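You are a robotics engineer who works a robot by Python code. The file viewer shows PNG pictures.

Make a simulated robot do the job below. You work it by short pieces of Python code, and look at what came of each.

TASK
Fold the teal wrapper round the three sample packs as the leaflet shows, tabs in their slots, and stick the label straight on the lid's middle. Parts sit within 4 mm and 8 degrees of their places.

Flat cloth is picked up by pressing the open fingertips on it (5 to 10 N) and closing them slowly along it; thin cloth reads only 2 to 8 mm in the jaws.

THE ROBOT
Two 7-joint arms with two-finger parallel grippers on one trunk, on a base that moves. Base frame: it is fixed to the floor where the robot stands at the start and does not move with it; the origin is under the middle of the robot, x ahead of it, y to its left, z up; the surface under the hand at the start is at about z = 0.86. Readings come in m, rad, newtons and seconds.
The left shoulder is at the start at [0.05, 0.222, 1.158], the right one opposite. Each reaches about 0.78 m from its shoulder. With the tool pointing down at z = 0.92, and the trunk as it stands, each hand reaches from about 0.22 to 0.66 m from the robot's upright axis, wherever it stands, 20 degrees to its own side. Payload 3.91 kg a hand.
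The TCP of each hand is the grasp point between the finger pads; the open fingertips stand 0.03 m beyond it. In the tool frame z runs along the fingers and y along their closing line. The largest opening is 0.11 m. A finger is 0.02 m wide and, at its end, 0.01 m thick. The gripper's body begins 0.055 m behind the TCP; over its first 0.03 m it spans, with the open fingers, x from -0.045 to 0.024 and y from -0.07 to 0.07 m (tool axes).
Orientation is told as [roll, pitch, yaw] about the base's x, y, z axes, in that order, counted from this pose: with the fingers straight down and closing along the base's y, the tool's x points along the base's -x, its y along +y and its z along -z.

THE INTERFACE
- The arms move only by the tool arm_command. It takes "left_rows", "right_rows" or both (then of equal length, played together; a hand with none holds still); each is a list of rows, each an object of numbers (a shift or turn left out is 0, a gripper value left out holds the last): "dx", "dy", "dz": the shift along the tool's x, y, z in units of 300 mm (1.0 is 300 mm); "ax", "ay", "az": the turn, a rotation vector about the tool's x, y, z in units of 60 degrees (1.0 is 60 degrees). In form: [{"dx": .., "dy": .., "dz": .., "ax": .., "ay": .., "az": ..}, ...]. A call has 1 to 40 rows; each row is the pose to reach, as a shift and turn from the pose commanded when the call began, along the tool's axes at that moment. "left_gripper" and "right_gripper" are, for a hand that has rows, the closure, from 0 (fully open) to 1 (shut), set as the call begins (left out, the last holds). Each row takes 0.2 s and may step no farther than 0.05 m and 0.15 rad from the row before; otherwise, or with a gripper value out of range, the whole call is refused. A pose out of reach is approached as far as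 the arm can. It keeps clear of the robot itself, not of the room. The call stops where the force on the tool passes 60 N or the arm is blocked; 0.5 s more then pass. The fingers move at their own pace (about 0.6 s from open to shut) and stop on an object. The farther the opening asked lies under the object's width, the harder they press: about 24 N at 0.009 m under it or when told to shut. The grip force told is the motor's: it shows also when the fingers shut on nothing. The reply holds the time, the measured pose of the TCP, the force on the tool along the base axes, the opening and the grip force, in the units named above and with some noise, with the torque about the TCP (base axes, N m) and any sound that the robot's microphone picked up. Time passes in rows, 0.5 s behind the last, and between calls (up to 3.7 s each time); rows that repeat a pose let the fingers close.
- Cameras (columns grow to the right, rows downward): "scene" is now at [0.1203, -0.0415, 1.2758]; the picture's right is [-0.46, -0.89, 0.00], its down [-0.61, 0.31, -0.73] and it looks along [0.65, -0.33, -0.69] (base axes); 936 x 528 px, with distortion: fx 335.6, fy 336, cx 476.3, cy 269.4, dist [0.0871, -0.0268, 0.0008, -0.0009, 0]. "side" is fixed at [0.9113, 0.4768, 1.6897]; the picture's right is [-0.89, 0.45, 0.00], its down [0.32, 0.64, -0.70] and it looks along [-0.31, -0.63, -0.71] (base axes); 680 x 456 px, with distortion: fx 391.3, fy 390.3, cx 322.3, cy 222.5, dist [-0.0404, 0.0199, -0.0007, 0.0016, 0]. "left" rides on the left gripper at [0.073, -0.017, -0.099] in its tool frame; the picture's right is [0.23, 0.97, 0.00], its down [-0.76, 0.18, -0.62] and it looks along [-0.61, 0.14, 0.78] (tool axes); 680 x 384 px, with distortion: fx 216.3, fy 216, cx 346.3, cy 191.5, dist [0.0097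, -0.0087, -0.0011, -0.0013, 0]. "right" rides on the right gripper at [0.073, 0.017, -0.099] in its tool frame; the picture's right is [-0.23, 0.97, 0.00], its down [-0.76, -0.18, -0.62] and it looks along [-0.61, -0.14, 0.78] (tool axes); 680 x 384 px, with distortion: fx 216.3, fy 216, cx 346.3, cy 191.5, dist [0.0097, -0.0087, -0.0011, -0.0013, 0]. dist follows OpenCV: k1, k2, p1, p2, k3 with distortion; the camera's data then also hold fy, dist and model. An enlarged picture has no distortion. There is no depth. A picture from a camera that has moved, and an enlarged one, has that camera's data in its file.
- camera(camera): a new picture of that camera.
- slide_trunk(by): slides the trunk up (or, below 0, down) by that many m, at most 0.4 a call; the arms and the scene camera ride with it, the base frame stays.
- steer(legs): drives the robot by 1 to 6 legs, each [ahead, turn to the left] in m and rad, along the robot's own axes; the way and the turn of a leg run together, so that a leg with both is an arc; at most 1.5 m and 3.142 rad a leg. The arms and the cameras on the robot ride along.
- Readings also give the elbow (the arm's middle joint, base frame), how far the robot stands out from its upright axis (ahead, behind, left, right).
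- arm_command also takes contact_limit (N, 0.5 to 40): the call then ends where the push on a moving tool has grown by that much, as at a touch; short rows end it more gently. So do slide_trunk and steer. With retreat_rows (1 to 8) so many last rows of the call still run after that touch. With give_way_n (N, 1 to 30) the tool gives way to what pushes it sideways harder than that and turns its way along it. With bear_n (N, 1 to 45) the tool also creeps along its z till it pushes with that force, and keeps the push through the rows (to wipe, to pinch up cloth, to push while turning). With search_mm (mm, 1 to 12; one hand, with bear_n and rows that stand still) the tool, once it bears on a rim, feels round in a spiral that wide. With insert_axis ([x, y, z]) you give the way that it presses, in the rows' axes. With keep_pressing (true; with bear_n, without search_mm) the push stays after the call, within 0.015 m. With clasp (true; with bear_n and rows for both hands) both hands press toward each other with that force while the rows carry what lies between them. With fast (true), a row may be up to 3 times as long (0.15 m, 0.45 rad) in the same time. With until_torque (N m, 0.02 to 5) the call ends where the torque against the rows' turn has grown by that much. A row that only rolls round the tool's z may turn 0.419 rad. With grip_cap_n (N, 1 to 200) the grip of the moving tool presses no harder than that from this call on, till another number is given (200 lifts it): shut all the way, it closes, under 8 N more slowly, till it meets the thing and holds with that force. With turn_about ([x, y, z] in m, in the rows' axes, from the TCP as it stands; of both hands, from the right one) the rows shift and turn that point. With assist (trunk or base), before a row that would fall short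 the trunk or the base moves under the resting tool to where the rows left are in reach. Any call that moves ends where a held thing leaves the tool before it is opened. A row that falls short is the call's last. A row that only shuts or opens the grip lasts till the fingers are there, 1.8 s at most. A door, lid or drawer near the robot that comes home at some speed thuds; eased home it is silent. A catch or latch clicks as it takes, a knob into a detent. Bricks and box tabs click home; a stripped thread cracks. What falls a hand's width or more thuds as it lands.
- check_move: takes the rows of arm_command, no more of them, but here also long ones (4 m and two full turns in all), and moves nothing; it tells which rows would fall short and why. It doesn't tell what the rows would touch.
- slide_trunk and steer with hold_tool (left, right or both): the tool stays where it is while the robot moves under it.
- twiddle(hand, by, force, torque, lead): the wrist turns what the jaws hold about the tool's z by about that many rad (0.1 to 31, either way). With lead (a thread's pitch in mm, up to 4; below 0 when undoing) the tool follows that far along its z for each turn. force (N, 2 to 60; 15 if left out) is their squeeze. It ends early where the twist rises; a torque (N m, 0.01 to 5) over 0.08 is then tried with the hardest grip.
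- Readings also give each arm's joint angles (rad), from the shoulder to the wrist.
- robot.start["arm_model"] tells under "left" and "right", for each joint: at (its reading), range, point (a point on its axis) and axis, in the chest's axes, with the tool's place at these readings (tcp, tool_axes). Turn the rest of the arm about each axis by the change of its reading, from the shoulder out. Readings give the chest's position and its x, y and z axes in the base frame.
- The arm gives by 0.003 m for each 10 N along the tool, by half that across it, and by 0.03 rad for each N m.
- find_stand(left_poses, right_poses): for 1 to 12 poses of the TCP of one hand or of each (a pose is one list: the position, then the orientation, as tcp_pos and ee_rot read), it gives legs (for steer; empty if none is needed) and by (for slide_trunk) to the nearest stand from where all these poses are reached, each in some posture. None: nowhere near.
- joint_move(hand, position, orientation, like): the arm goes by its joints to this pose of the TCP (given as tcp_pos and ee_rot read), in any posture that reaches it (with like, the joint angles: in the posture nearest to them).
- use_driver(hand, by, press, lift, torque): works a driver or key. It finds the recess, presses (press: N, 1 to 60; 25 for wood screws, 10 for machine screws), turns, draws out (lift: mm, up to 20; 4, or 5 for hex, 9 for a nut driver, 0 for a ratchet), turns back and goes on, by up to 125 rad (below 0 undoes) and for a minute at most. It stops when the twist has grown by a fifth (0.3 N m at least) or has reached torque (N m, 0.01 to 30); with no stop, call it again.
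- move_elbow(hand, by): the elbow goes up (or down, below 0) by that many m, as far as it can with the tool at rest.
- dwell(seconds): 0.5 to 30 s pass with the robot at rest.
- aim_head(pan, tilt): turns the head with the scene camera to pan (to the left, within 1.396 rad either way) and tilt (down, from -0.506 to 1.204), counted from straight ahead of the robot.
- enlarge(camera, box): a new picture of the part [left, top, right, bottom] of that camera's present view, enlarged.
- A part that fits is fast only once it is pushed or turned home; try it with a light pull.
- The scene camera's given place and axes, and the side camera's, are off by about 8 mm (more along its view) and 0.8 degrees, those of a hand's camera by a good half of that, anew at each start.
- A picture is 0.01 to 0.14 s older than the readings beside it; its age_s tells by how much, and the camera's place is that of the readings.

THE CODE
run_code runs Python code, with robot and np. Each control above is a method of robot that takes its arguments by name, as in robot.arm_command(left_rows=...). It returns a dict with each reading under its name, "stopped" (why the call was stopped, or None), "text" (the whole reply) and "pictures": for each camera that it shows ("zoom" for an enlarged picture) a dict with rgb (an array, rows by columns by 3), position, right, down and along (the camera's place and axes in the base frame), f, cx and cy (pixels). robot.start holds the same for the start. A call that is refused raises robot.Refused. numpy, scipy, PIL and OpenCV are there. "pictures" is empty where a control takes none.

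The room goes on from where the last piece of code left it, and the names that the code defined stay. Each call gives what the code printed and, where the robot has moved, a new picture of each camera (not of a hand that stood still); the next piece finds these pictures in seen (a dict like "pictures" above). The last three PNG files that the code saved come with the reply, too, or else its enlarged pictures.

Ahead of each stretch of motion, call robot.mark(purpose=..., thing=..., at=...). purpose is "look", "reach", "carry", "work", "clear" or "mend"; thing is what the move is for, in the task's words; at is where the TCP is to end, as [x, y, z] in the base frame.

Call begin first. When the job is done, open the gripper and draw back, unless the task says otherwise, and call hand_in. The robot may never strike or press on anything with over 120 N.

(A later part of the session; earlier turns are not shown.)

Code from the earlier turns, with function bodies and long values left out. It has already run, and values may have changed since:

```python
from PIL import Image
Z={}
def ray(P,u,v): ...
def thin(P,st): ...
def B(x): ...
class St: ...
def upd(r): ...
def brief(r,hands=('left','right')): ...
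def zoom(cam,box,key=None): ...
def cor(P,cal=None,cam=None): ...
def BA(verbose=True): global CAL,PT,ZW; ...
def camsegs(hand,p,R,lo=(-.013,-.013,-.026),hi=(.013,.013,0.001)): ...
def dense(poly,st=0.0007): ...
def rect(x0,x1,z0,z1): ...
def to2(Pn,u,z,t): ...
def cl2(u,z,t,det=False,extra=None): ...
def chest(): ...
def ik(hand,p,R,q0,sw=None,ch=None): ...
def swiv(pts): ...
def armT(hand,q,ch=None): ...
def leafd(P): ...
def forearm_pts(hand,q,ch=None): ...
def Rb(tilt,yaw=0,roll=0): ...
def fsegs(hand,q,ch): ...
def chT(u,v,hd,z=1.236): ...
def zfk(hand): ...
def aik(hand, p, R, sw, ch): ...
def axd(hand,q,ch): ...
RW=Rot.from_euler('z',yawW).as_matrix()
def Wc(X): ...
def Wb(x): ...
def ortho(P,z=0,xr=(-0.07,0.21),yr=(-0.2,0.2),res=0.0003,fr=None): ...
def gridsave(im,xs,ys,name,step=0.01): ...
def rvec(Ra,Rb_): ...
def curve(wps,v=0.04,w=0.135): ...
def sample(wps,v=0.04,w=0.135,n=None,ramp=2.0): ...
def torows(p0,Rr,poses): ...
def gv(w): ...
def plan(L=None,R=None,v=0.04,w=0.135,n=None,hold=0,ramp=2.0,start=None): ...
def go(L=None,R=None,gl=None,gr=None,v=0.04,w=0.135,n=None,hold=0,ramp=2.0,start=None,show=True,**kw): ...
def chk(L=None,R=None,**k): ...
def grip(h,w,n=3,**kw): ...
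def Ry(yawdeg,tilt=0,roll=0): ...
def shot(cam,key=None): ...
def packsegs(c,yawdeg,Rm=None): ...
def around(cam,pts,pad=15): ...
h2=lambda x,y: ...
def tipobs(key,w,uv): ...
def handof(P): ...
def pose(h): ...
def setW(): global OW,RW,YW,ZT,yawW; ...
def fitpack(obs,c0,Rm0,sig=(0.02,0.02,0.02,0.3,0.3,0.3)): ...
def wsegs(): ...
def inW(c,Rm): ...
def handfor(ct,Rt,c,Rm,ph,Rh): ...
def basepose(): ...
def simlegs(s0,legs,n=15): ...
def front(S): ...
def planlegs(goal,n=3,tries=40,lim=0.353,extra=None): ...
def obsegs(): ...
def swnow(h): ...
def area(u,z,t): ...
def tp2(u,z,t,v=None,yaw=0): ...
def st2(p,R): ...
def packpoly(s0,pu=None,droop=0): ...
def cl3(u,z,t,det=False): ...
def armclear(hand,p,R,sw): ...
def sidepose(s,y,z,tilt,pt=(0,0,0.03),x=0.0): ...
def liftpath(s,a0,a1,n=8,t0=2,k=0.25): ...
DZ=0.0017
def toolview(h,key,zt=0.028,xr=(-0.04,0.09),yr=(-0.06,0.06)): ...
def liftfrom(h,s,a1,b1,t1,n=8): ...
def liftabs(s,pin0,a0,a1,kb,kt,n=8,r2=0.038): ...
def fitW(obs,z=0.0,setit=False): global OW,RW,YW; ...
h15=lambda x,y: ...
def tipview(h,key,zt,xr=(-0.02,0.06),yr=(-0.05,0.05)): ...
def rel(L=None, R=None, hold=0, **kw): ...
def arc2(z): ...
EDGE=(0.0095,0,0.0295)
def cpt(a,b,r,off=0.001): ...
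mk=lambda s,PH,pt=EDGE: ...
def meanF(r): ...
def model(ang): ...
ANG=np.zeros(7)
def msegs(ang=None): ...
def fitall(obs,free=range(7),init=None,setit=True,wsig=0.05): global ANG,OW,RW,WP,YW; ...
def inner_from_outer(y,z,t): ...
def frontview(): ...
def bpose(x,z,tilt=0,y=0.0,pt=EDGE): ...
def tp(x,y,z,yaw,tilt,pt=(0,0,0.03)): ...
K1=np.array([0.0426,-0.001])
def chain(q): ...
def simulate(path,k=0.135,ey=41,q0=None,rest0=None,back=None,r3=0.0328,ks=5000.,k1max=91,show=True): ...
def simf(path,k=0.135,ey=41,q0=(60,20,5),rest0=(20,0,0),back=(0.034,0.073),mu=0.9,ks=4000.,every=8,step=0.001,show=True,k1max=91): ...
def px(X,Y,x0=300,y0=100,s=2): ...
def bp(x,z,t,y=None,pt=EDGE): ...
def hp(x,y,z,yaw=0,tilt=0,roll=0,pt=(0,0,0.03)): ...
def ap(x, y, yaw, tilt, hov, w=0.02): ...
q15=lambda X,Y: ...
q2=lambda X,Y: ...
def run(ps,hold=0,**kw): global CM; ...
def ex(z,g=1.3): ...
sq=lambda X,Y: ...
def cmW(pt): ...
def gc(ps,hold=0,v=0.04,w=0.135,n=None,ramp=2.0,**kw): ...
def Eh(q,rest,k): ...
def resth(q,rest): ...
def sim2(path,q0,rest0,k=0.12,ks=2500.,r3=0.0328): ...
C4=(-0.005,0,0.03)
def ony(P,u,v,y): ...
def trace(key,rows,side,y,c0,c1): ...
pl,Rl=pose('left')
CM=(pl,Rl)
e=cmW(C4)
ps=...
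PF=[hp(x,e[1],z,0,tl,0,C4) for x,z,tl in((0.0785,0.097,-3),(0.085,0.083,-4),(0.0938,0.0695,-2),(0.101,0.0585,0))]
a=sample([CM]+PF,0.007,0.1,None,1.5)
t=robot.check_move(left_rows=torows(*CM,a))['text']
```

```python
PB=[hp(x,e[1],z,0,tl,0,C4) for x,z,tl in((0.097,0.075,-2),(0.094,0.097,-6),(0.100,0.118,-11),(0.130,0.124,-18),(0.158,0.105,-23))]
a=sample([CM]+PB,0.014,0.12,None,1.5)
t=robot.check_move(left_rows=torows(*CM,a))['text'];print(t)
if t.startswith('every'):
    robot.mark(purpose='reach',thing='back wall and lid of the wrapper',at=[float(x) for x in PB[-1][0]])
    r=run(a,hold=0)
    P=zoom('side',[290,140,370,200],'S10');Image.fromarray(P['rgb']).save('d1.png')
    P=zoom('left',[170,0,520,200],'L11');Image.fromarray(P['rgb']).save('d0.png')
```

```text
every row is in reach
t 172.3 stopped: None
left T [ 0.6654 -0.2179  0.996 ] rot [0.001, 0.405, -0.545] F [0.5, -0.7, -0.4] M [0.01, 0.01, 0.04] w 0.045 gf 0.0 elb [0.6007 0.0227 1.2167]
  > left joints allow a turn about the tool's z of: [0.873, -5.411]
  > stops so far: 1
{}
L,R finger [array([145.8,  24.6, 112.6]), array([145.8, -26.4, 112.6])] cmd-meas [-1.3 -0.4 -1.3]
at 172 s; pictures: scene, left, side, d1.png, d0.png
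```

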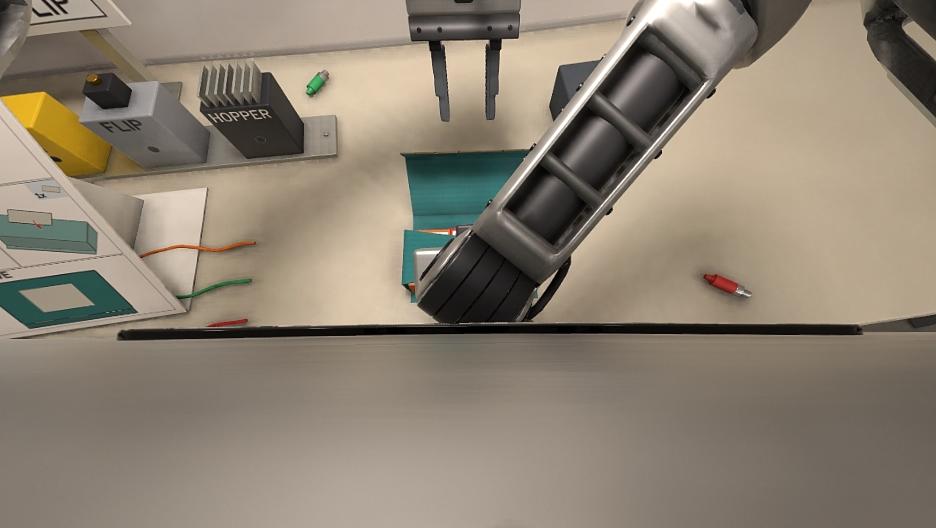

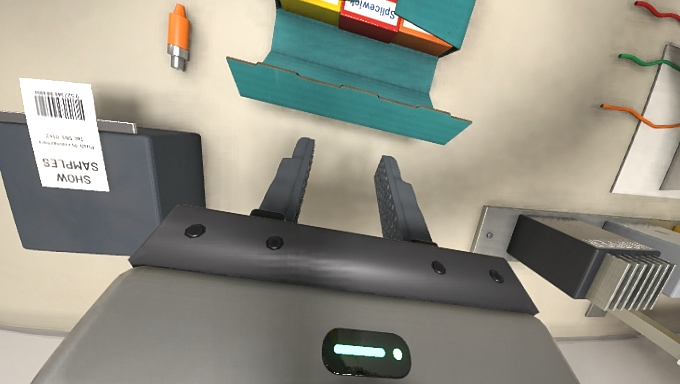

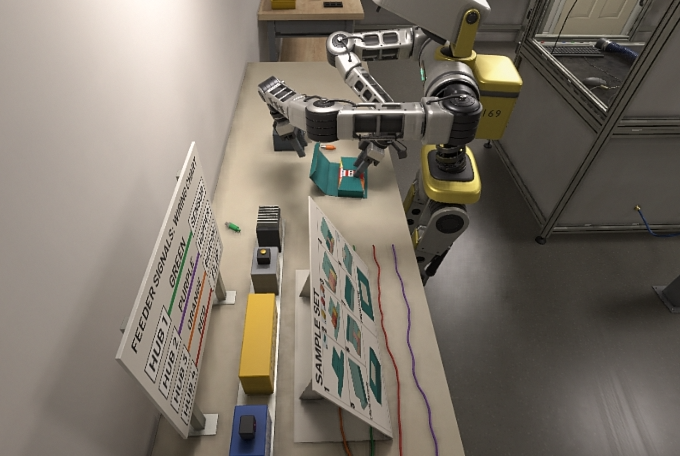

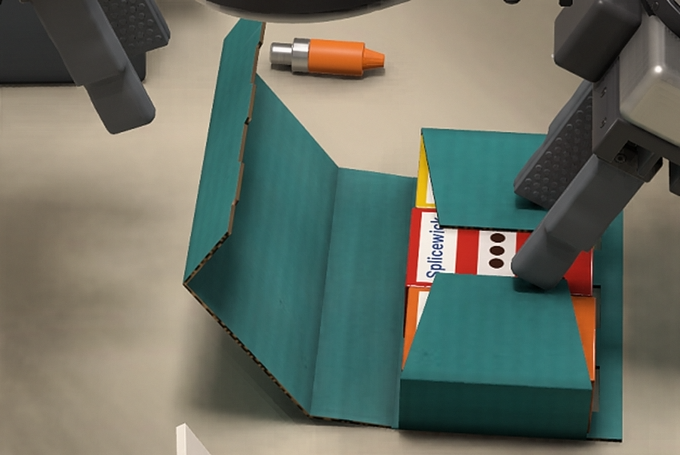

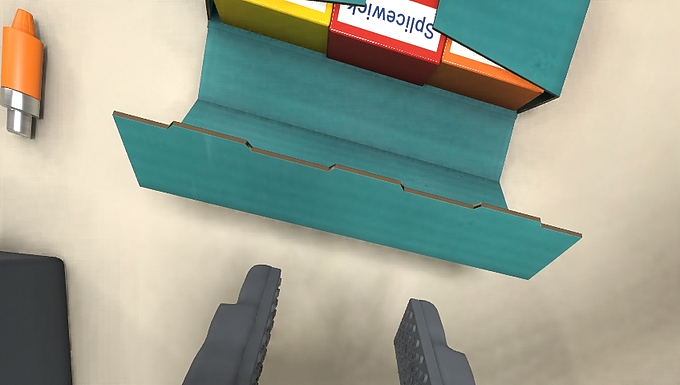

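```python
fitall({'S10':{'k1L':sq(311,415),'k2Lo':sq(184,284),'k3Lo':sq(228,233),'k1R':sq(338,167),'frontL':sq(622,440),'k0L':sq(397,427)},
        'L11':{'k1R':(199,98),'k1L':(500,181),'k3Ro':(113,113),'k3Lo':(582,237),'k2Ro':(140,185),'k2Lo':(528,279)}},free=[4,5,6],init={4:12,5:46,6:75},wsig=0.002)
print(chain(np.radians(ANG[4:]))*1e3)
```

```text
shift [ -9.6 -12.2] yaw 1.53 ang [81.7 98.4 98.9 79.4  5.3 48.2 71.4] res [1.2, 1.3, 1.2, -0.8, 3.1, -1.1, 3.8, 0.9, 3.3, 0.5, -2.6, -0.2, -1.1, 1.7, -0.8, 2.6, -0.4, 0.6, 0.2, 1.6, -1.0, 1.3, 0.8, 2.6]
[[ 42.6     -1.    ]
 [ 77.8487   2.2698]
 [128.6607  71.0331]
 [109.8646  97.9133]]
at 172 s; pictures: none, as the robot has not moved
```

```python
def Mc(th,mx,Mp=0.062):
    return Mp if th>=mx else Mp*(th-0.52*mx)/(0.48*mx)
def statics(k1,k2,d1,d2,mx1,r=0.075,muc=0.55,flaps=True,mut=0.55):
    a,L_=np.radians([k1,k1+k2]);H=K1+0.0354*np.array([np.cos(a),np.sin(a)]);t=np.array([np.cos(L_),np.sin(L_)]);n=np.array([-t[1],t[0]])  # n: inward (closing) normal
    cr=lambda p,f:p[0]*f[1]-p[1]*f[0]
    M1=Mc(k1,mx1,0.07 if mx1<60 else 0.062);M2=Mc(k2,92);s=(0.028-H[0]-0.001*n[0])/t[0];c=H+s*t+0.001*n;g=np.degrees(np.arcsin(np.clip((c[1]-0.0328)/0.07,-1,1)));Ff=np.zeros(2)
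    if flaps and s<0.0855 and g>-3:
        up=2*0.045*(82-max(g,0))/82/(0.07*np.cos(np.radians(g)))
        v=np.radians(d1)*np.array([-(c-K1)[1],(c-K1)[0]])+np.radians(d2)*np.array([-(c-H)[1],(c-H)[0]])
        vz=(v@n)/n[1];sl=np.sign((v-np.array([0,vz]))@t);f=n+muc*sl*t     # force on the flap per unit N
        if f[1]>-0.03: return None
        Ff=-f*up/(-f[1])
    Wl=np.array([0,-0.1]);cl=H+0.055*t
    m2=M2-cr(c-H,Ff)-cr(cl-H,Wl);m1=M1-cr(c-K1,Ff)-cr(cl-K1,Wl);p=H+r*t
    F=np.linalg.solve(np.array([[-(p-H)[1],(p-H)[0]],[-(p-K1)[1],(p-K1)[0]]]),[m2,m1])
    return dict(g=round(g),F=F.round(1).tolist(),fing=round((F@t)/(F@n),2),base=round(-F[0]/(mut*(1.55-F[1])),2))
for mx1 in(45,90):
  for muc in(0.35,0.55):
    print('k1 prefold',mx1,'muc',muc)
    for name,pp in(('A',[(45,88),(55,88),(65,88),(75,89),(85,90),(89,90)]),('B',[(60,68),(65,73),(70,78),(76,83),(84,88),(89,90)]),('C',[(45,88),(50,95),(58,98),(70,97),(82,93),(89,90)]),('D',[(75,50),(80,58),(85,66),(88,75),(90,83),(90,89)])):
        print(' ',name,[ (lambda o:None if o is None else (p[0]+p[1],o['g'],float(o['fing']),float(o['base']),o['F']))(statics(*p,q[0]-p[0],q[1]-p[1],mx1,muc=muc)) for p,q in zip(pp,pp[1:])])
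```

```text
k1 prefold 45 muc 0.35
  A [(133, 27, 0.52, 2.08, [-2.6, -0.7]), (143, 17, 0.63, 1.52, [-1.9, -0.7]), (153, 10, 0.72, 1.17, [-1.5, -0.8]), (164, 5, 0.75, 0.86, [-1.1, -0.9]), (175, 2, 0.76, 0.62, [-0.9, -0.9])]
  B [(128, 32, 1.15, 6.42, [-3.3, 0.6]), (138, 20, 1.34, 3.33, [-2.4, 0.2]), (148, 12, 1.29, 2.01, [-1.9, -0.2]), (159, 7, 1.11, 1.27, [-1.5, -0.6]), (172, 2, 0.87, 0.75, [-1.0, -0.9])]
  C [(133, 27, 0.52, 2.08, [-2.6, -0.7]), (145, 15, 0.5, 1.29, [-1.8, -1.0]), (156, 8, 0.54, 0.95, [-1.3, -1.0]), (167, 4, 0.58, 0.69, [-1.0, -1.1]), (175, 2, 0.63, 0.55, [-0.8, -1.0])]
  D [(125, 28, 2.83, -5.12, [-4.3, 3.1]), (138, 15, 3.8, -96.63, [-3.1, 1.6]), (151, 8, 3.4, 4.4, [-2.4, 0.5]), (163, 4, 2.19, 1.8, [-1.8, -0.2]), (173, 2, 1.33, 0.97, [-1.2, -0.7])]
k1 prefold 45 muc 0.55
  A [(133, 27, 0.71, 3.52, [-4.0, -0.5]), (143, 17, 0.86, 2.21, [-2.6, -0.6]), (153, 10, 0.98, 1.59, [-1.9, -0.6]), (164, 5, 1.02, 1.14, [-1.5, -0.8]), (175, 2, 1.03, 0.83, [-1.1, -0.9])]
  B [(128, 32, 1.24, 53.31, [-5.8, 1.4]), (138, 20, 1.57, 6.2, [-3.4, 0.6]), (148, 12, 1.59, 2.87, [-2.5, -0.0]), (159, 7, 1.41, 1.67, [-1.9, -0.5]), (172, 2, 1.16, 0.98, [-1.3, -0.8])]
  C [(133, 27, 0.71, 3.52, [-4.0, -0.5]), (145, 15, 0.72, 1.81, [-2.4, -0.8]), (156, 8, 0.77, 1.26, [-1.7, -0.9]), (167, 4, 0.82, 0.92, [-1.3, -1.0]), (175, 2, 0.88, 0.75, [-1.1, -1.0])]
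  D [(125, 28, 2.41, -3.91, [-9.0, 5.8]), (138, 15, 3.94, -11.87, [-4.2, 2.2]), (151, 8, 3.86, 6.84, [-3.0, 0.8]), (163, 4, 2.62, 2.28, [-2.1, -0.1]), (173, 2, 1.66, 1.22, [-1.5, -0.7])]
k1 prefold 90 muc 0.35
  A [(133, 27, -0.34, 0.58, [-1.2, -2.2]), (143, 17, -0.33, 0.33, [-0.6, -1.7]), (153, 10, -0.19, 0.24, [-0.4, -1.3]), (164, 5, 0.03, 0.24, [-0.3, -1.1]), (175, 2, 0.34, 0.31, [-0.4, -1.0])]
  B [(128, 32, 0.43, 1.95, [-2.3, -0.6]), (138, 20, 0.45, 1.22, [-1.5, -0.6]), (148, 12, 0.4, 0.81, [-1.0, -0.8]), (159, 7, 0.35, 0.55, [-0.7, -0.9]), (172, 2, 0.4, 0.39, [-0.5, -0.9])]
  C [(133, 27, -0.34, 0.58, [-1.2, -2.2]), (145, 15, -0.52, 0.13, [-0.3, -2.0]), (156, 8, -0.49, -0.04, [0.1, -1.7]), (167, 4, -0.25, -0.02, [0.0, -1.3]), (175, 2, 0.12, 0.16, [-0.2, -1.1])]
  D [(125, 28, 2.21, -10.48, [-3.7, 2.2]), (138, 15, 2.97, 10.63, [-2.6, 1.1]), (151, 8, 2.73, 2.98, [-2.0, 0.3]), (163, 4, 1.76, 1.42, [-1.5, -0.3]), (173, 2, 1.05, 0.78, [-1.0, -0.7])]
k1 prefold 90 muc 0.55
  A [(133, 27, 0.09, 1.33, [-2.6, -2.0]), (143, 17, 0.03, 0.73, [-1.2, -1.5]), (153, 10, 0.12, 0.54, [-0.8, -1.2]), (164, 5, 0.31, 0.48, [-0.7, -1.0]), (175, 2, 0.6, 0.51, [-0.7, -1.0])]
  B [(128, 32, 0.82, 6.23, [-4.9, 0.1]), (138, 20, 0.86, 2.35, [-2.4, -0.3]), (148, 12, 0.78, 1.34, [-1.6, -0.6]), (159, 7, 0.69, 0.87, [-1.1, -0.8]), (172, 2, 0.69, 0.61, [-0.8, -0.9])]
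  C [(133, 27, 0.09, 1.33, [-2.6, -2.0]), (145, 15, -0.19, 0.45, [-0.9, -1.9]), (156, 8, -0.22, 0.19, [-0.3, -1.6]), (167, 4, -0.01, 0.18, [-0.3, -1.2]), (175, 2, 0.37, 0.35, [-0.5, -1.1])]
  D [(125, 28, 2.15, -4.62, [-8.4, 4.9]), (138, 15, 3.29, -47.26, [-3.6, 1.7]), (151, 8, 3.25, 4.57, [-2.5, 0.5]), (163, 4, 2.2, 1.85, [-1.8, -0.2]), (173, 2, 1.39, 1.02, [-1.3, -0.7])]
at 172 s; pictures: none, as the robot has not moved
```

```python
for muc in(0.55,):
    print('k2:      ',[74,80,86,92,98,104])
    for k1 in(35,40,45,50,55,60,70,80):
        row=[]
        for k2 in(74,80,86,92,98,104):
            o=statics(k1,k2,1,0.3,90,r=0.083,muc=muc);row.append('   --    ' if o is None else f"{o['g']:3d}/{o['base']:5.2f}/{np.degrees(np.arctan2(o['F'][1],-o['F'][0])):4.0f}")
        print(k1,' | '.join(row))
def lidpt(k1,k2,r,out=0.001):
    a,L_=np.radians([k1,k1+k2]);p=K1+0.0354*np.array([np.cos(a),np.sin(a)])+r*np.array([np.cos(L_),np.sin(L_)])+out*np.array([np.sin(L_),-np.cos(L_)]);return p[0],p[1]+DZ
def lp(k1,k2,r,tl,y=0.0,pt=EDGE,dx=0):
    x,z=lidpt(k1,k2,r);return hp(x+dx,y,z,0,tl,0,pt)
PB=[hp(0.146,0,0.070,0,-27,0,EDGE),hp(0.122,0,0.030,0,-29,0,EDGE),hp(0.100,0,0.0165,0,-30,0,EDGE)]
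PK=[lp(k1,k2,0.014,tl) for k1,k2,tl in((10,52,-30),(25,56,-30),(45,58,-29),(65,56,-28),(78,42,-27),(88,32,-26))]
print([(Wc(p+R@EDGE)*1e3).round(1).tolist() for p,R in PK])
a=sample([CM]+PB+PK,0.012,0.12,None,1.5);print(len(a),robot.check_move(left_rows=torows(*CM,a))['text'])
```

```text
k2:       [74, 80, 86, 92, 98, 104]
35  90/-0.07/ -93 |  90/-0.15/ -99 |  55/ 8.11/  -8 |  38/ 2.10/ -28 |  27/ 1.00/ -49 |  19/ 0.48/ -67
40  90/-0.12/ -98 |    --     |  40/ 2.83/ -20 |  29/ 1.22/ -41 |  21/ 0.63/ -59 |  15/ 0.26/ -77
45    --     |  41/ 4.12/ -11 |  30/ 1.66/ -30 |  23/ 0.80/ -51 |  16/ 0.41/ -67 |  11/ 0.13/ -84
50  42/ 7.10/  -4 |  31/ 2.35/ -18 |  24/ 1.15/ -38 |  18/ 0.56/ -60 |  13/ 0.27/ -74 |   9/ 0.04/ -87
55  32/ 3.72/  -6 |  24/ 1.68/ -21 |  18/ 0.88/ -43 |  14/ 0.41/ -66 |  10/ 0.18/ -79 |   6/-0.02/ -90
60  24/ 2.67/  -6 |  19/ 1.36/ -24 |  14/ 0.73/ -45 |  11/ 0.33/ -70 |   7/ 0.13/ -82 |   4/-0.04/ -94
70  15/ 2.04/  -6 |  11/ 1.15/ -25 |   8/ 0.64/ -45 |   6/ 0.29/ -70 |   3/ 0.14/ -80 |   1/-0.00/ -90
80   8/ 2.01/  -3 |   6/ 1.20/ -21 |   4/ 0.71/ -38 |   2/ 0.35/ -63 |   1/ 0.23/ -73 |  -1/ 0.11/ -84
[[84.9, -0.0, 18.7], [77.9, 0.0, 29.3], [65.5, 0.0, 39.6], [51.2, -0.0, 45.3], [43.8, 0.0, 48.0], [37.7, -0.0, 48.7]]
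18 every row is in reach
at 172 s; pictures: scene, side
```

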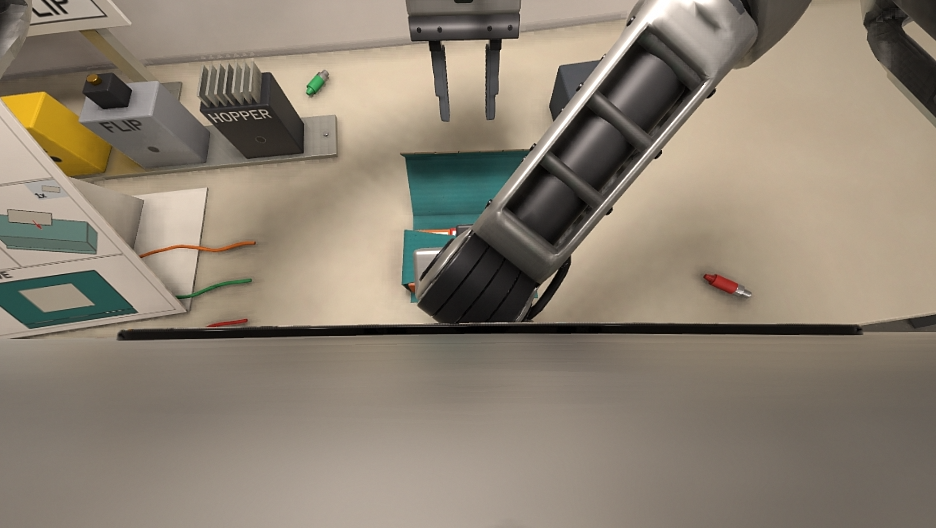

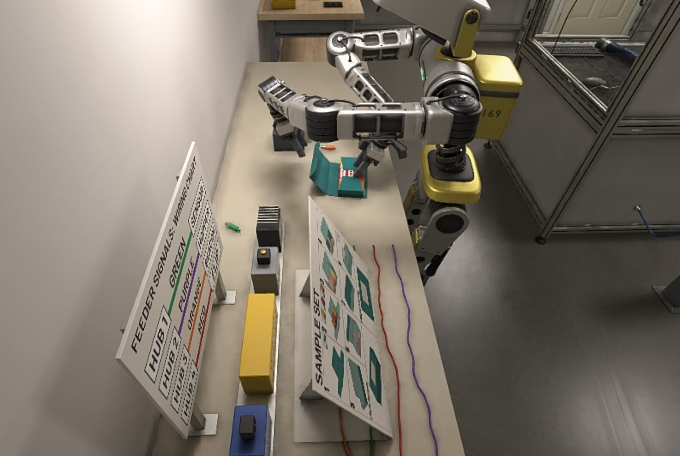

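```python
PK[-1]=lp(86,34,0.014,-26)
a=sample([CM]+PB+PK,0.011,0.12,None,2.0)
robot.mark(purpose='work',thing='back wall of the wrapper',at=[float(x) for x in PK[-1][0]])
r=run(a,hold=2)
P=zoom('side',[310,140,390,200],'S10');Image.fromarray(P['rgb']).save('d1.png')
P=zoom('right',[170,10,520,208],'R10');Image.fromarray(P['rgb']).resize((1360,770),Image.BICUBIC).save('d0.png')
```

```text
t 176.8 stopped: None
left T [ 0.5644 -0.2045  0.9355] rot [0.001, 0.451, -0.547] F [7.7, -4.5, 7.5] M [0.04, -0.04, 0.06] w 0.045 gf 0.0 elb [0.5976 0.063  1.1882]
  > left joints allow a turn about the tool's z of: [1.047, -5.236]
  > stops so far: 1
{'left': array([8.85, 0.5 , 6.63]), 'right': array([-3.47,  0.46,  7.95])}
L,R finger [array([43.6, 27.2, 52.9]), array([ 43.8, -23.8,  52.8])] cmd-meas [-4.9 -1.7 -4.2]
at 177 s; pictures: scene, left, side, d1.png, d0.png
```

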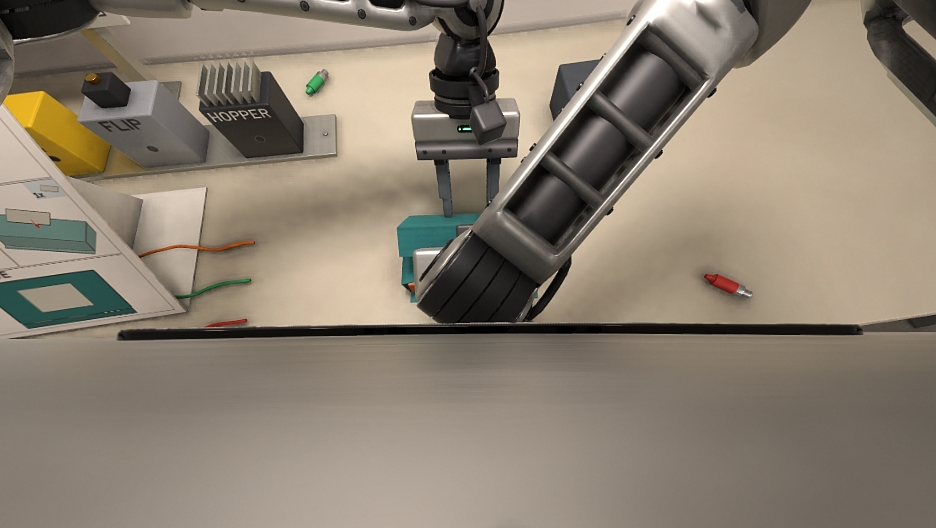

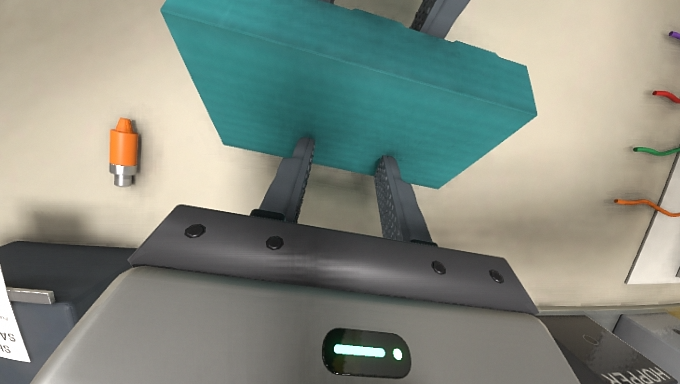

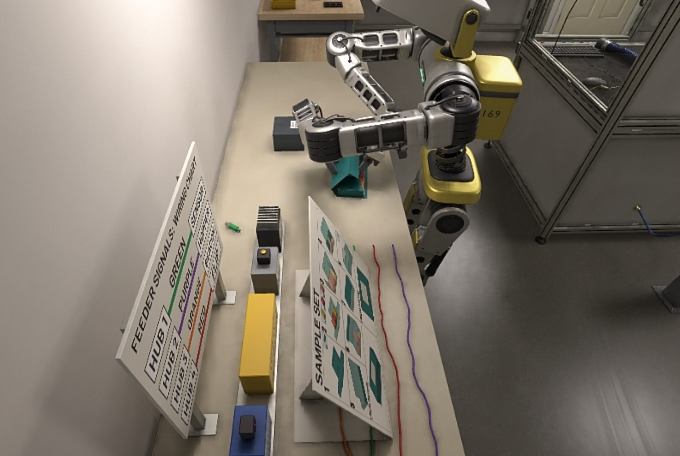

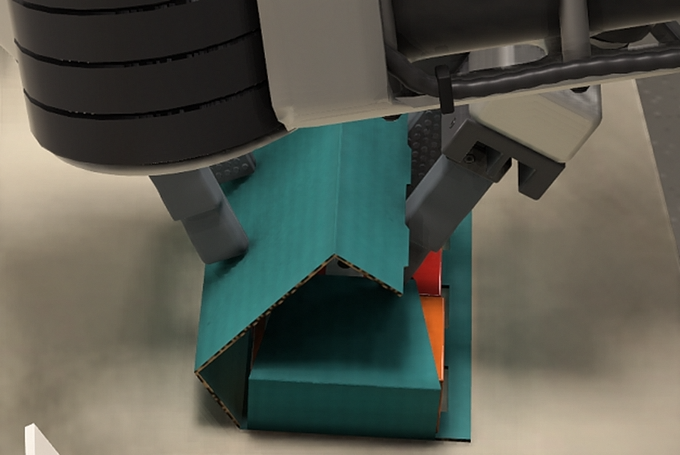

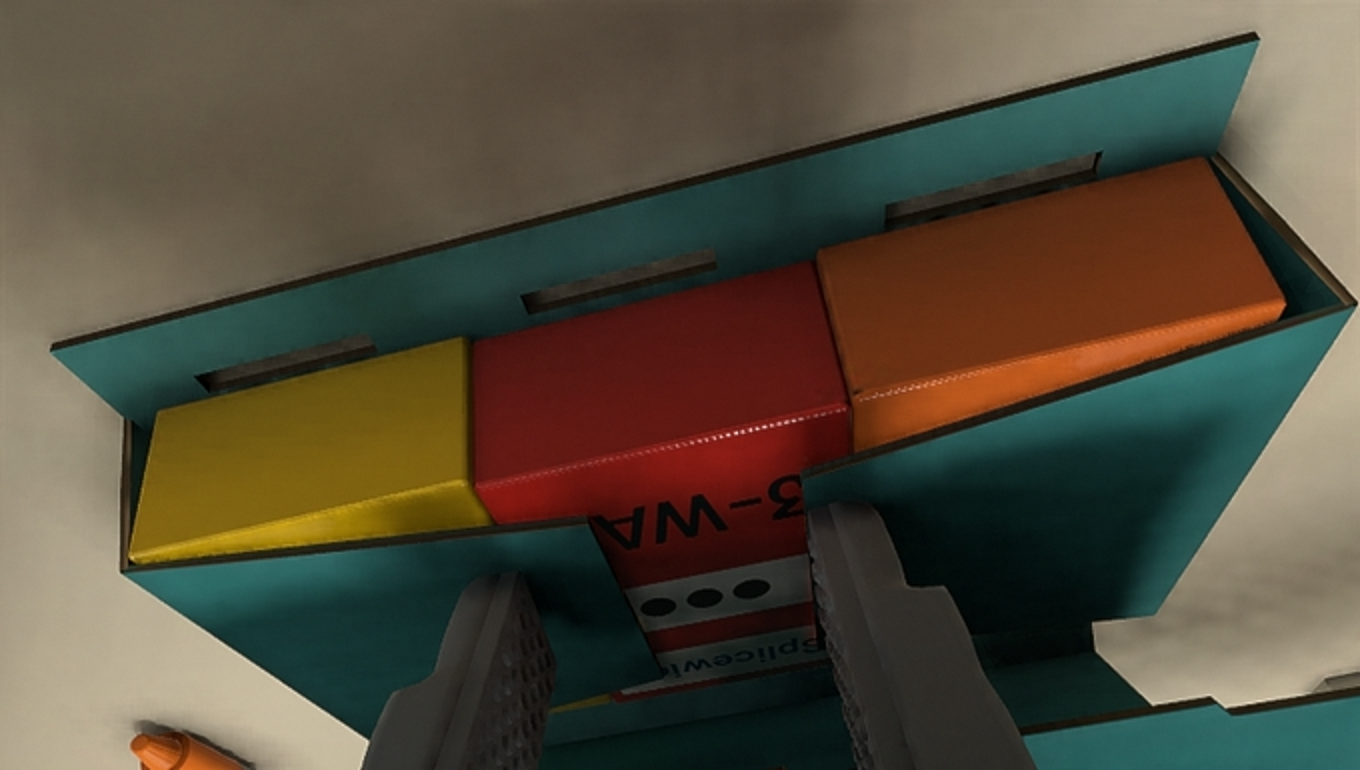

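```python
P=shot('left','L12')
fitall({'S10':{'k1Lo':sq(195,371),'k2Lo':sq(334,254),'k3Lo':sq(402,293),'frontL':sq(470,440),'k0L':sq(245,428)},
        'L12':{'k1Ro':(223,144),'k1Lo':(439,188),'k2Lo':(537,114),'k3Lo':(527,66),'k2Ro':(161,11)}},free=[4,5,6],init={4:55,5:80,6:75},wsig=0.002)
print(chain(np.radians(ANG[4:]))*1e3)
def cpt1(k1,out=0.0012):   # outer corner at the top of the back wall
    a=np.radians(k1);p=K1+0.0356*np.array([np.cos(a),np.sin(a)])+out*np.array([np.sin(a),-np.cos(a)]);return p[0],p[1]+DZ
C5=(0.0098,0,0.0205)
PB=[hp(0.066,0,0.050,0,-22,0,EDGE),hp(0.086,0,0.036,0,-17,0,EDGE),hp(0.086,0,0.014,0,-14,0,EDGE),hp(0.079,0,0.0085,0,-13,0,EDGE)]
PK=[hp(cpt1(k1)[0],0,cpt1(k1)[1]-dz,0,-13,0,C5) for k1,dz in((32,0.002),(45,0.003),(60,0.003),(75,0.003),(88,0.003))]
print([(Wc(p+R@EDGE)*1e3).round(1).tolist() for p,R in PK])
a=sample([CM]+PB+PK,0.009,0.12,None,2.0);print(len(a),robot.check_move(left_rows=torows(*CM,a))['text'])
```

```text
shift [ -9.5 -12.4] yaw 1.52 ang [81.7 98.4 98.9 79.4 54.8 75.2 83.5] res [-1.6, 2.0, 2.2, 0.0, 1.8, 0.8, 3.8, 0.2, -2.0, -1.5, -0.2, 2.9, -1.4, 3.3, 1.8, 2.5, 0.7, 1.6, -2.7, -1.5]
[[ 42.6     -1.    ]
 [ 63.018   27.9183]
 [  8.1175  93.4635]
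 [-19.2356  75.3624]]
[[71.7, 0.0, 7.7], [66.9, 0.0, 13.2], [59.7, 0.0, 19.1], [51.2, 0.0, 22.9], [43.3, 0.0, 24.4]]
16 every row is in reach
at 177 s; pictures: scene, side
```

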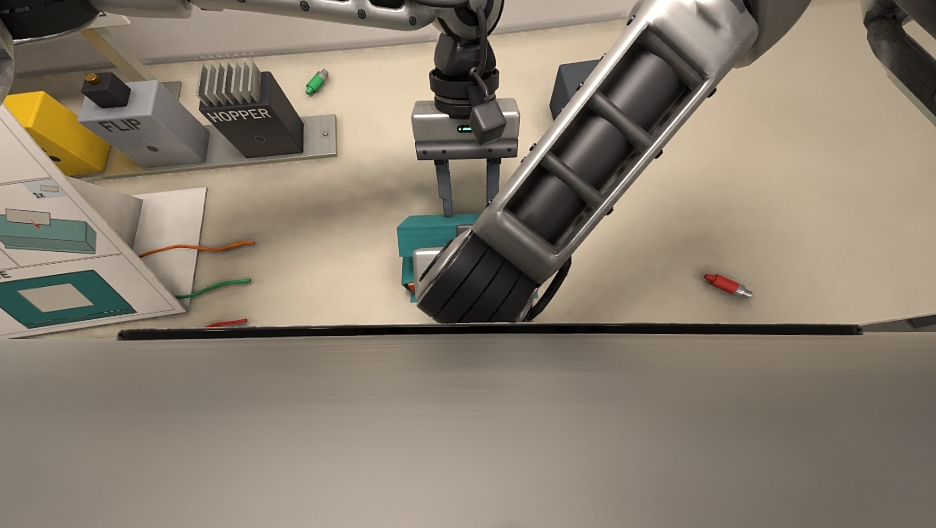

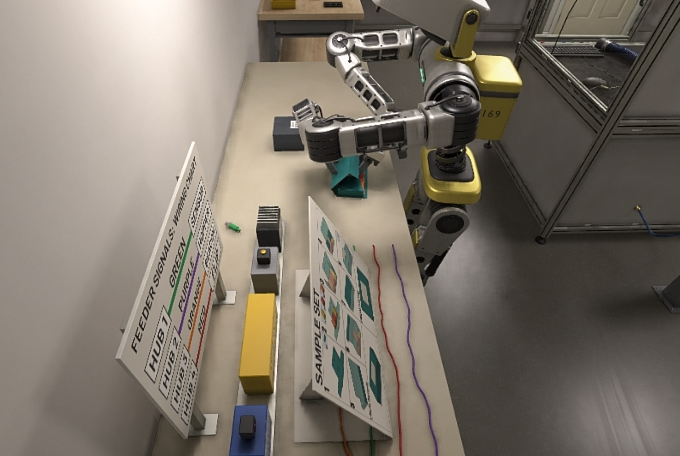

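```python
PB=[hp(0.064,0,0.049,0,-25,0,EDGE),hp(0.086,0,0.034,0,-24,0,EDGE),hp(0.087,0,0.016,0,-24,0,EDGE),hp(0.078,0,0.0105,0,-24,0,EDGE)]
PK=[hp(x,0,z,0,tl,0,EDGE) for x,z,tl in((0.0705,0.0118,-24),(0.0655,0.0175,-23),(0.058,0.023,-22),(0.0505,0.027,-20),(0.0432,0.028,-18))]
a=sample([CM]+PB+PK,0.009,0.12,None,2.0);t=robot.check_move(left_rows=torows(*CM,a))['text'];print(len(a),t)
if t.startswith('every'):
    robot.mark(purpose='mend',thing='back wall of the wrapper',at=[float(x) for x in PK[-1][0]])
    r=run(a,hold=2)
    P=zoom('side',[310,140,390,200],'S10');Image.fromarray(P['rgb']).save('d1.png')
    P=zoom('right',[170,10,520,208],'R10');Image.fromarray(P['rgb']).resize((1360,770),Image.BICUBIC).save('d0.png')
```

```text
16 every row is in reach
t 180.5 stopped: None
left T [ 0.5619 -0.2043  0.9142] rot [0.0, 0.317, -0.546] F [2.1, -1.3, -0.1] M [-0.05, -0.07, -0.04] w 0.045 gf 0.0 elb [0.5955 0.0608 1.1892]
  > left joints allow a turn about the tool's z of: [1.222, -5.236]
  > stops so far: 1
{'left': array([ 3.17,  0.32, -0.2 ]), 'right': array([-3.09,  0.56,  8.61])}
L,R finger [array([44.2, 27.1, 27.6]), array([ 44.6, -23.9,  27.6])] cmd-meas [-1.5 -1.8  0.5]
at 181 s; pictures: scene, left, side, d1.png, d0.png
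```

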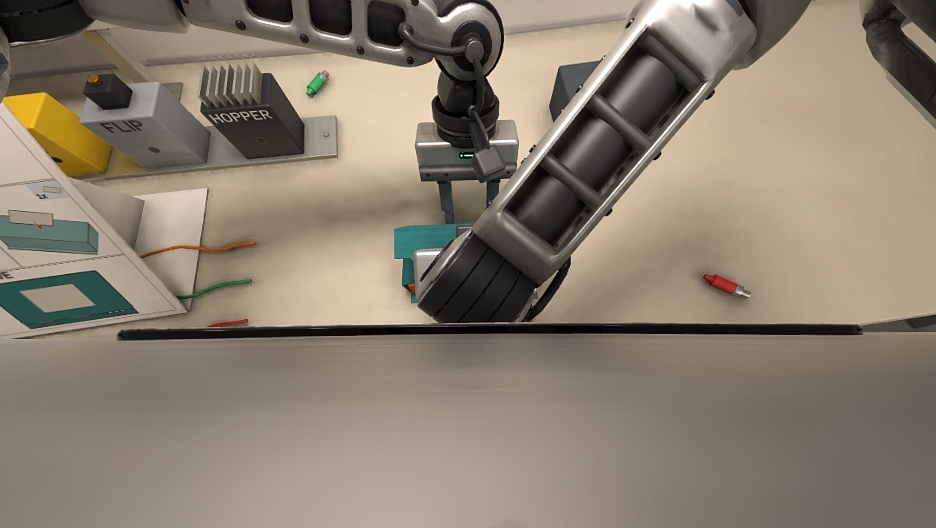

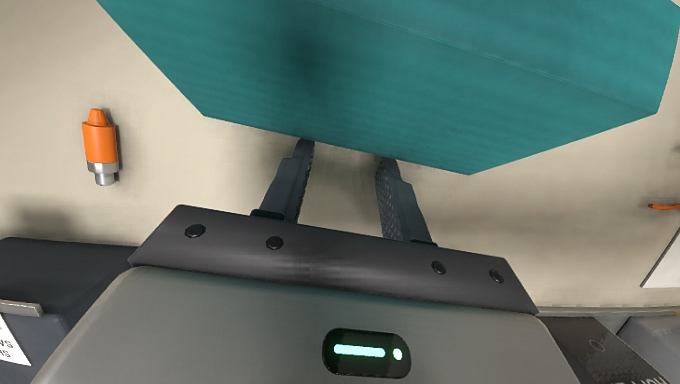

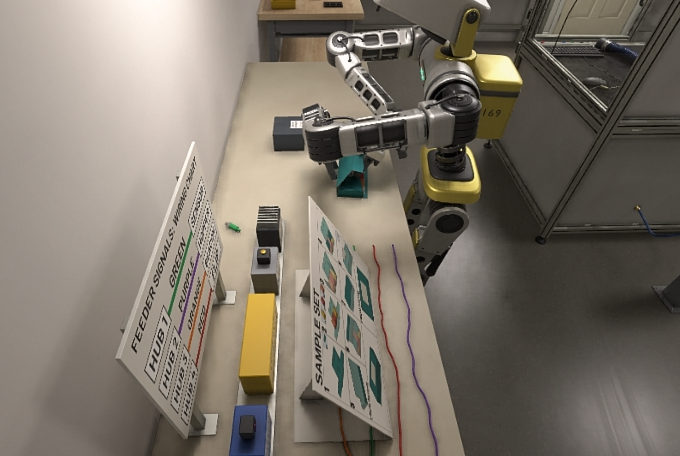

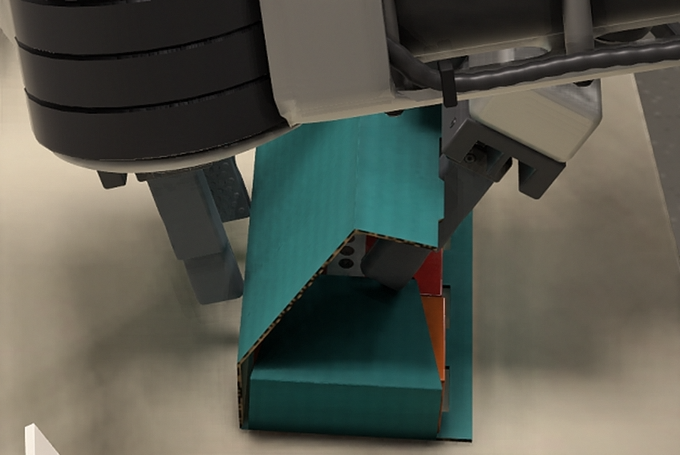

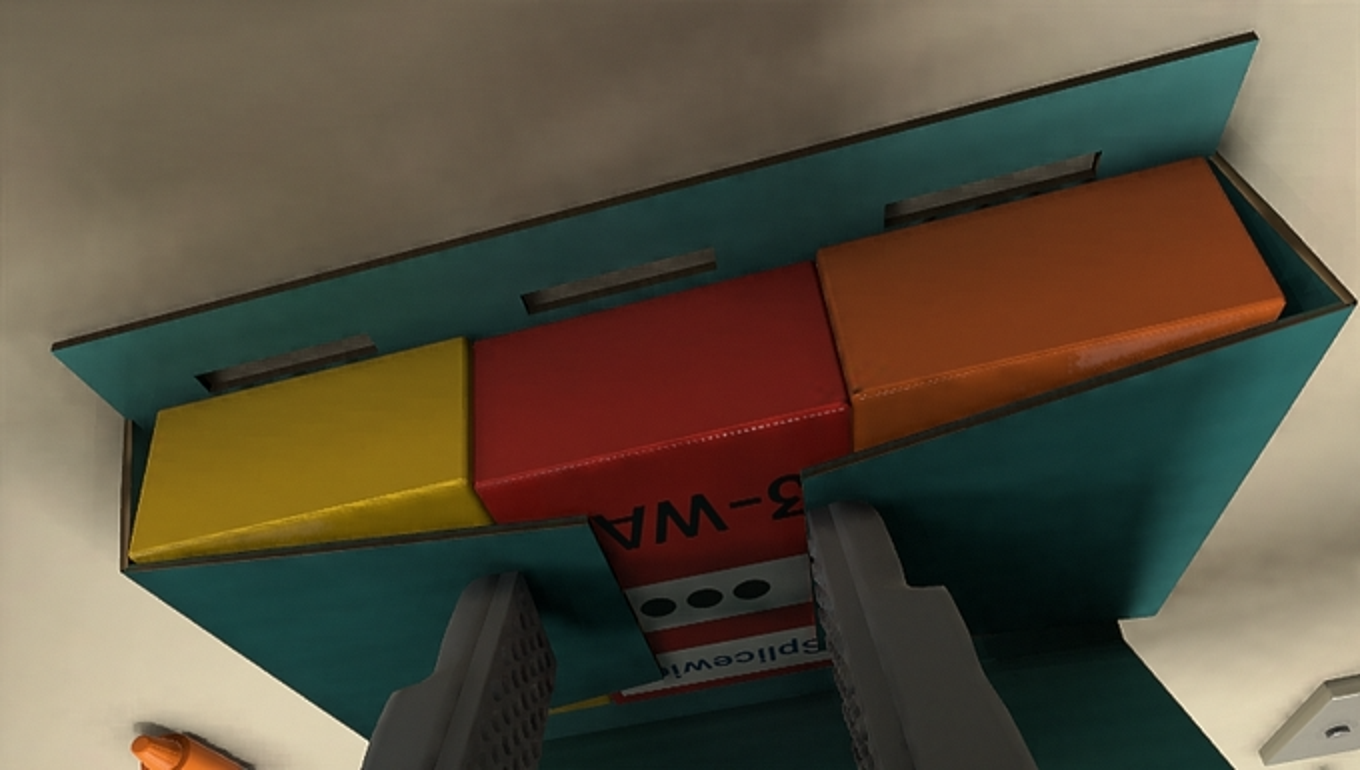

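```python
fitall({'S10':{'k1Lo':sq(238,362),'k2Lo':sq(356,230),'k3Lo':sq(437,246),'frontL':sq(472,440),'k0L':sq(245,428)}},free=[4,5,6],init={4:88,5:35,6:75},wsig=0.0005,setit=False)
PB=[hp(0.062,0.001,0.029,0,-19,0,EDGE),hp(0.079,0.010,0.045,0,-20,0,EDGE),hp(0.082,0.026,0.088,0,-21,0,EDGE),hp(0.076,0.035,0.118,0,-22,0,EDGE)]
a=sample([CM]+PB,0.016,0.12,None,1.5);t=robot.check_move(left_rows=torows(*CM,a))['text'];print(len(a),t)
if t.startswith('every'):
    robot.mark(purpose='reach',thing='lid of the wrapper',at=[float(x) for x in PB[-1][0]])
    r=run(a,hold=0)
    P=zoom('side',[300,135,390,200],'S10');Image.fromarray(P['rgb']).save('d1.png')
    P=zoom('left',[120,0,480,204],'L11');Image.fromarray(P['rgb']).save('d0.png')
```

```text
shift [ -9.5 -12.2] yaw 1.53 ang [81.7 98.4 98.9 79.4 85.8 35.6 71. ] res [-1.2, 1.8, 0.2, -2.3, 0.9, 0.3, 1.9, 0.6, -2.0, -1.1]
10 every row is in reach
t 183.0 stopped: None
left T [ 0.597  -0.1762  1.0037] rot [-0.003, 0.38, -0.543] F [0.5, -0.3, -0.1] M [0.01, -0.04, -0.03] w 0.045 gf 0.0 elb [0.5941 0.0935 1.2297]
  > left joints allow a turn about the tool's z of: [1.047, -5.411]
  > stops so far: 1
{}
L,R finger [array([ 75.5,  61.5, 120.4]), array([ 75.8,  10.5, 120.4])] cmd-meas [ 0.1 -1.2 -2.3]
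at 183 s; pictures: scene, left, side, d1.png, d0.png
```

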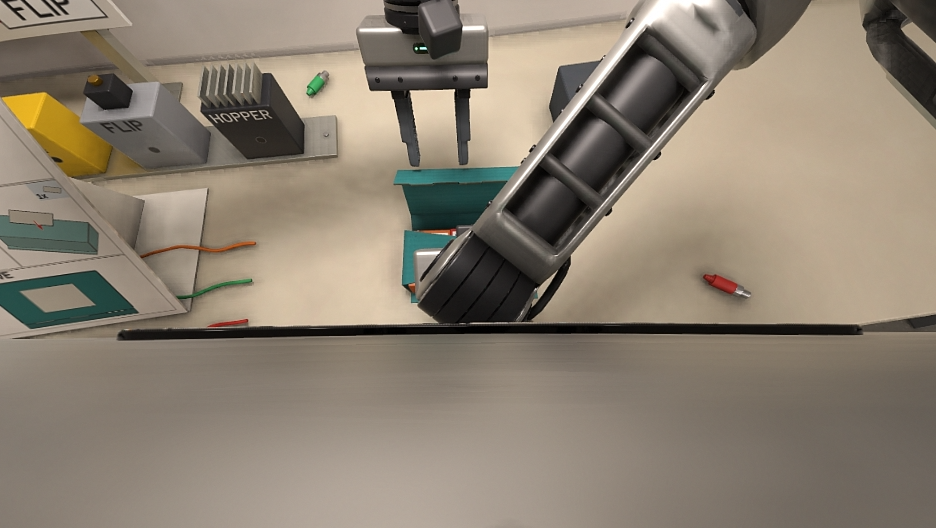

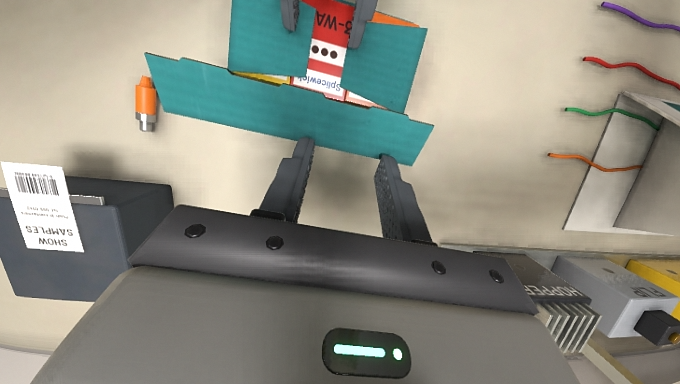

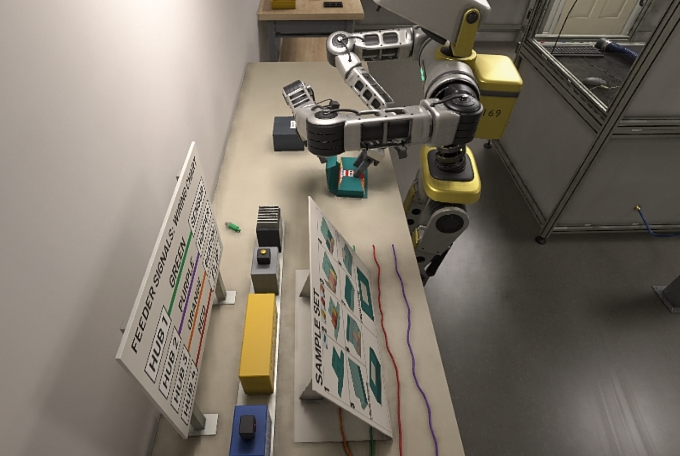

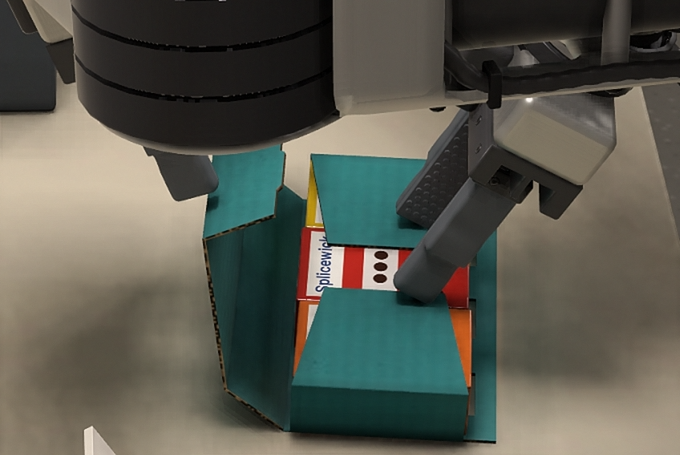

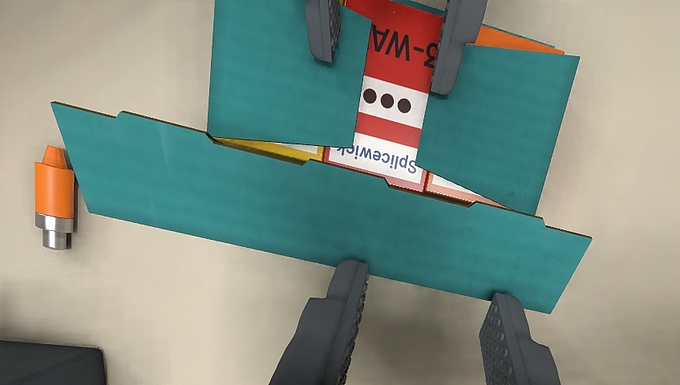

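```python
fitall({'S10':{'k1Lo':sq(224,390),'k2Lo':sq(203,238),'k3Lo':sq(275,216),'frontL':sq(495,441),'k0L':sq(288,430)},
        'L11':{'k2Ro':(90,211),'k2Lo':(551,313),'k3Ro':(51,103),'k3Lo':(592,239)}},free=[4,5,6],init={4:42,5:46,6:71},wsig=0.001)
print(chain(np.radians(ANG[4:]))*1e3)
Pc=cor(Z['L11']);o,d1=ray(Pc,90,211);_,d2=ray(Pc,551,313);s=np.linalg.lstsq(np.stack([d2,-d1],1),RW[:,1]*0.1732,rcond=None)[0]
ph,Rh=handof(Z['L11']);print('corner',Wc(o+d1*s[1])*1e3,Wc(o+d2*s[0])*1e3,'tip',Wc(ph+Rh@[0,0,.03])*1e3)
def cp(k1,k2,tl,y=0.035,pt=(0.001,0,0.03),dz=0.0,dx=0.0):
    P=chain(np.radians([k1,k2,71]))[2];return hp(P[0]+dx,y,P[1]+0.001+DZ+dz,0,tl,0,pt)
for k in((42,47),(46,56),(50,66),(50,76),(47,84)):
    print(k,(chain(np.radians([*k,71]))[2:]*1e3).round(1).tolist(),robot.check_move(left_rows=torows(*CM,[cp(*k,-20)]))['text'])
```

```text
shift [ -9.1 -11.7] yaw 1.78 ang [81.7 98.4 98.9 79.4 39.4 44.1 71.2] res [0.0, 1.7, 1.4, 0.8, 0.4, -0.6, 3.1, 1.1, -2.9, 0.0, -2.0, 0.6, -0.3, 0.8, 0.3, -0.2, -0.1, 0.3]
[[ 42.6     -1.    ]
 [ 69.9354  21.493 ]
 [ 79.5406 106.4518]
 [ 49.886  120.4675]]
corner [ 80.1093 -86.3416 106.3659] [ 80.1174  86.8584 106.3667] tip [ 84.3299  35.001  116.2848]
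(42, 47) [[70.4, 108.2], [39.6, 119.4]] every row is in reach
(46, 56) [[49.4, 108.1], [16.9, 112.1]] every row is in reach
(50, 66) [[27.9, 103.0], [-4.7, 99.0]] every row is in reach
(50, 76) [[15.1, 95.3], [-16.3, 85.7]] every row is in reach
(47, 84) [[10.6, 89.4], [-19.8, 77.1]] every row is in reach
at 183 s; pictures: scene, side
```

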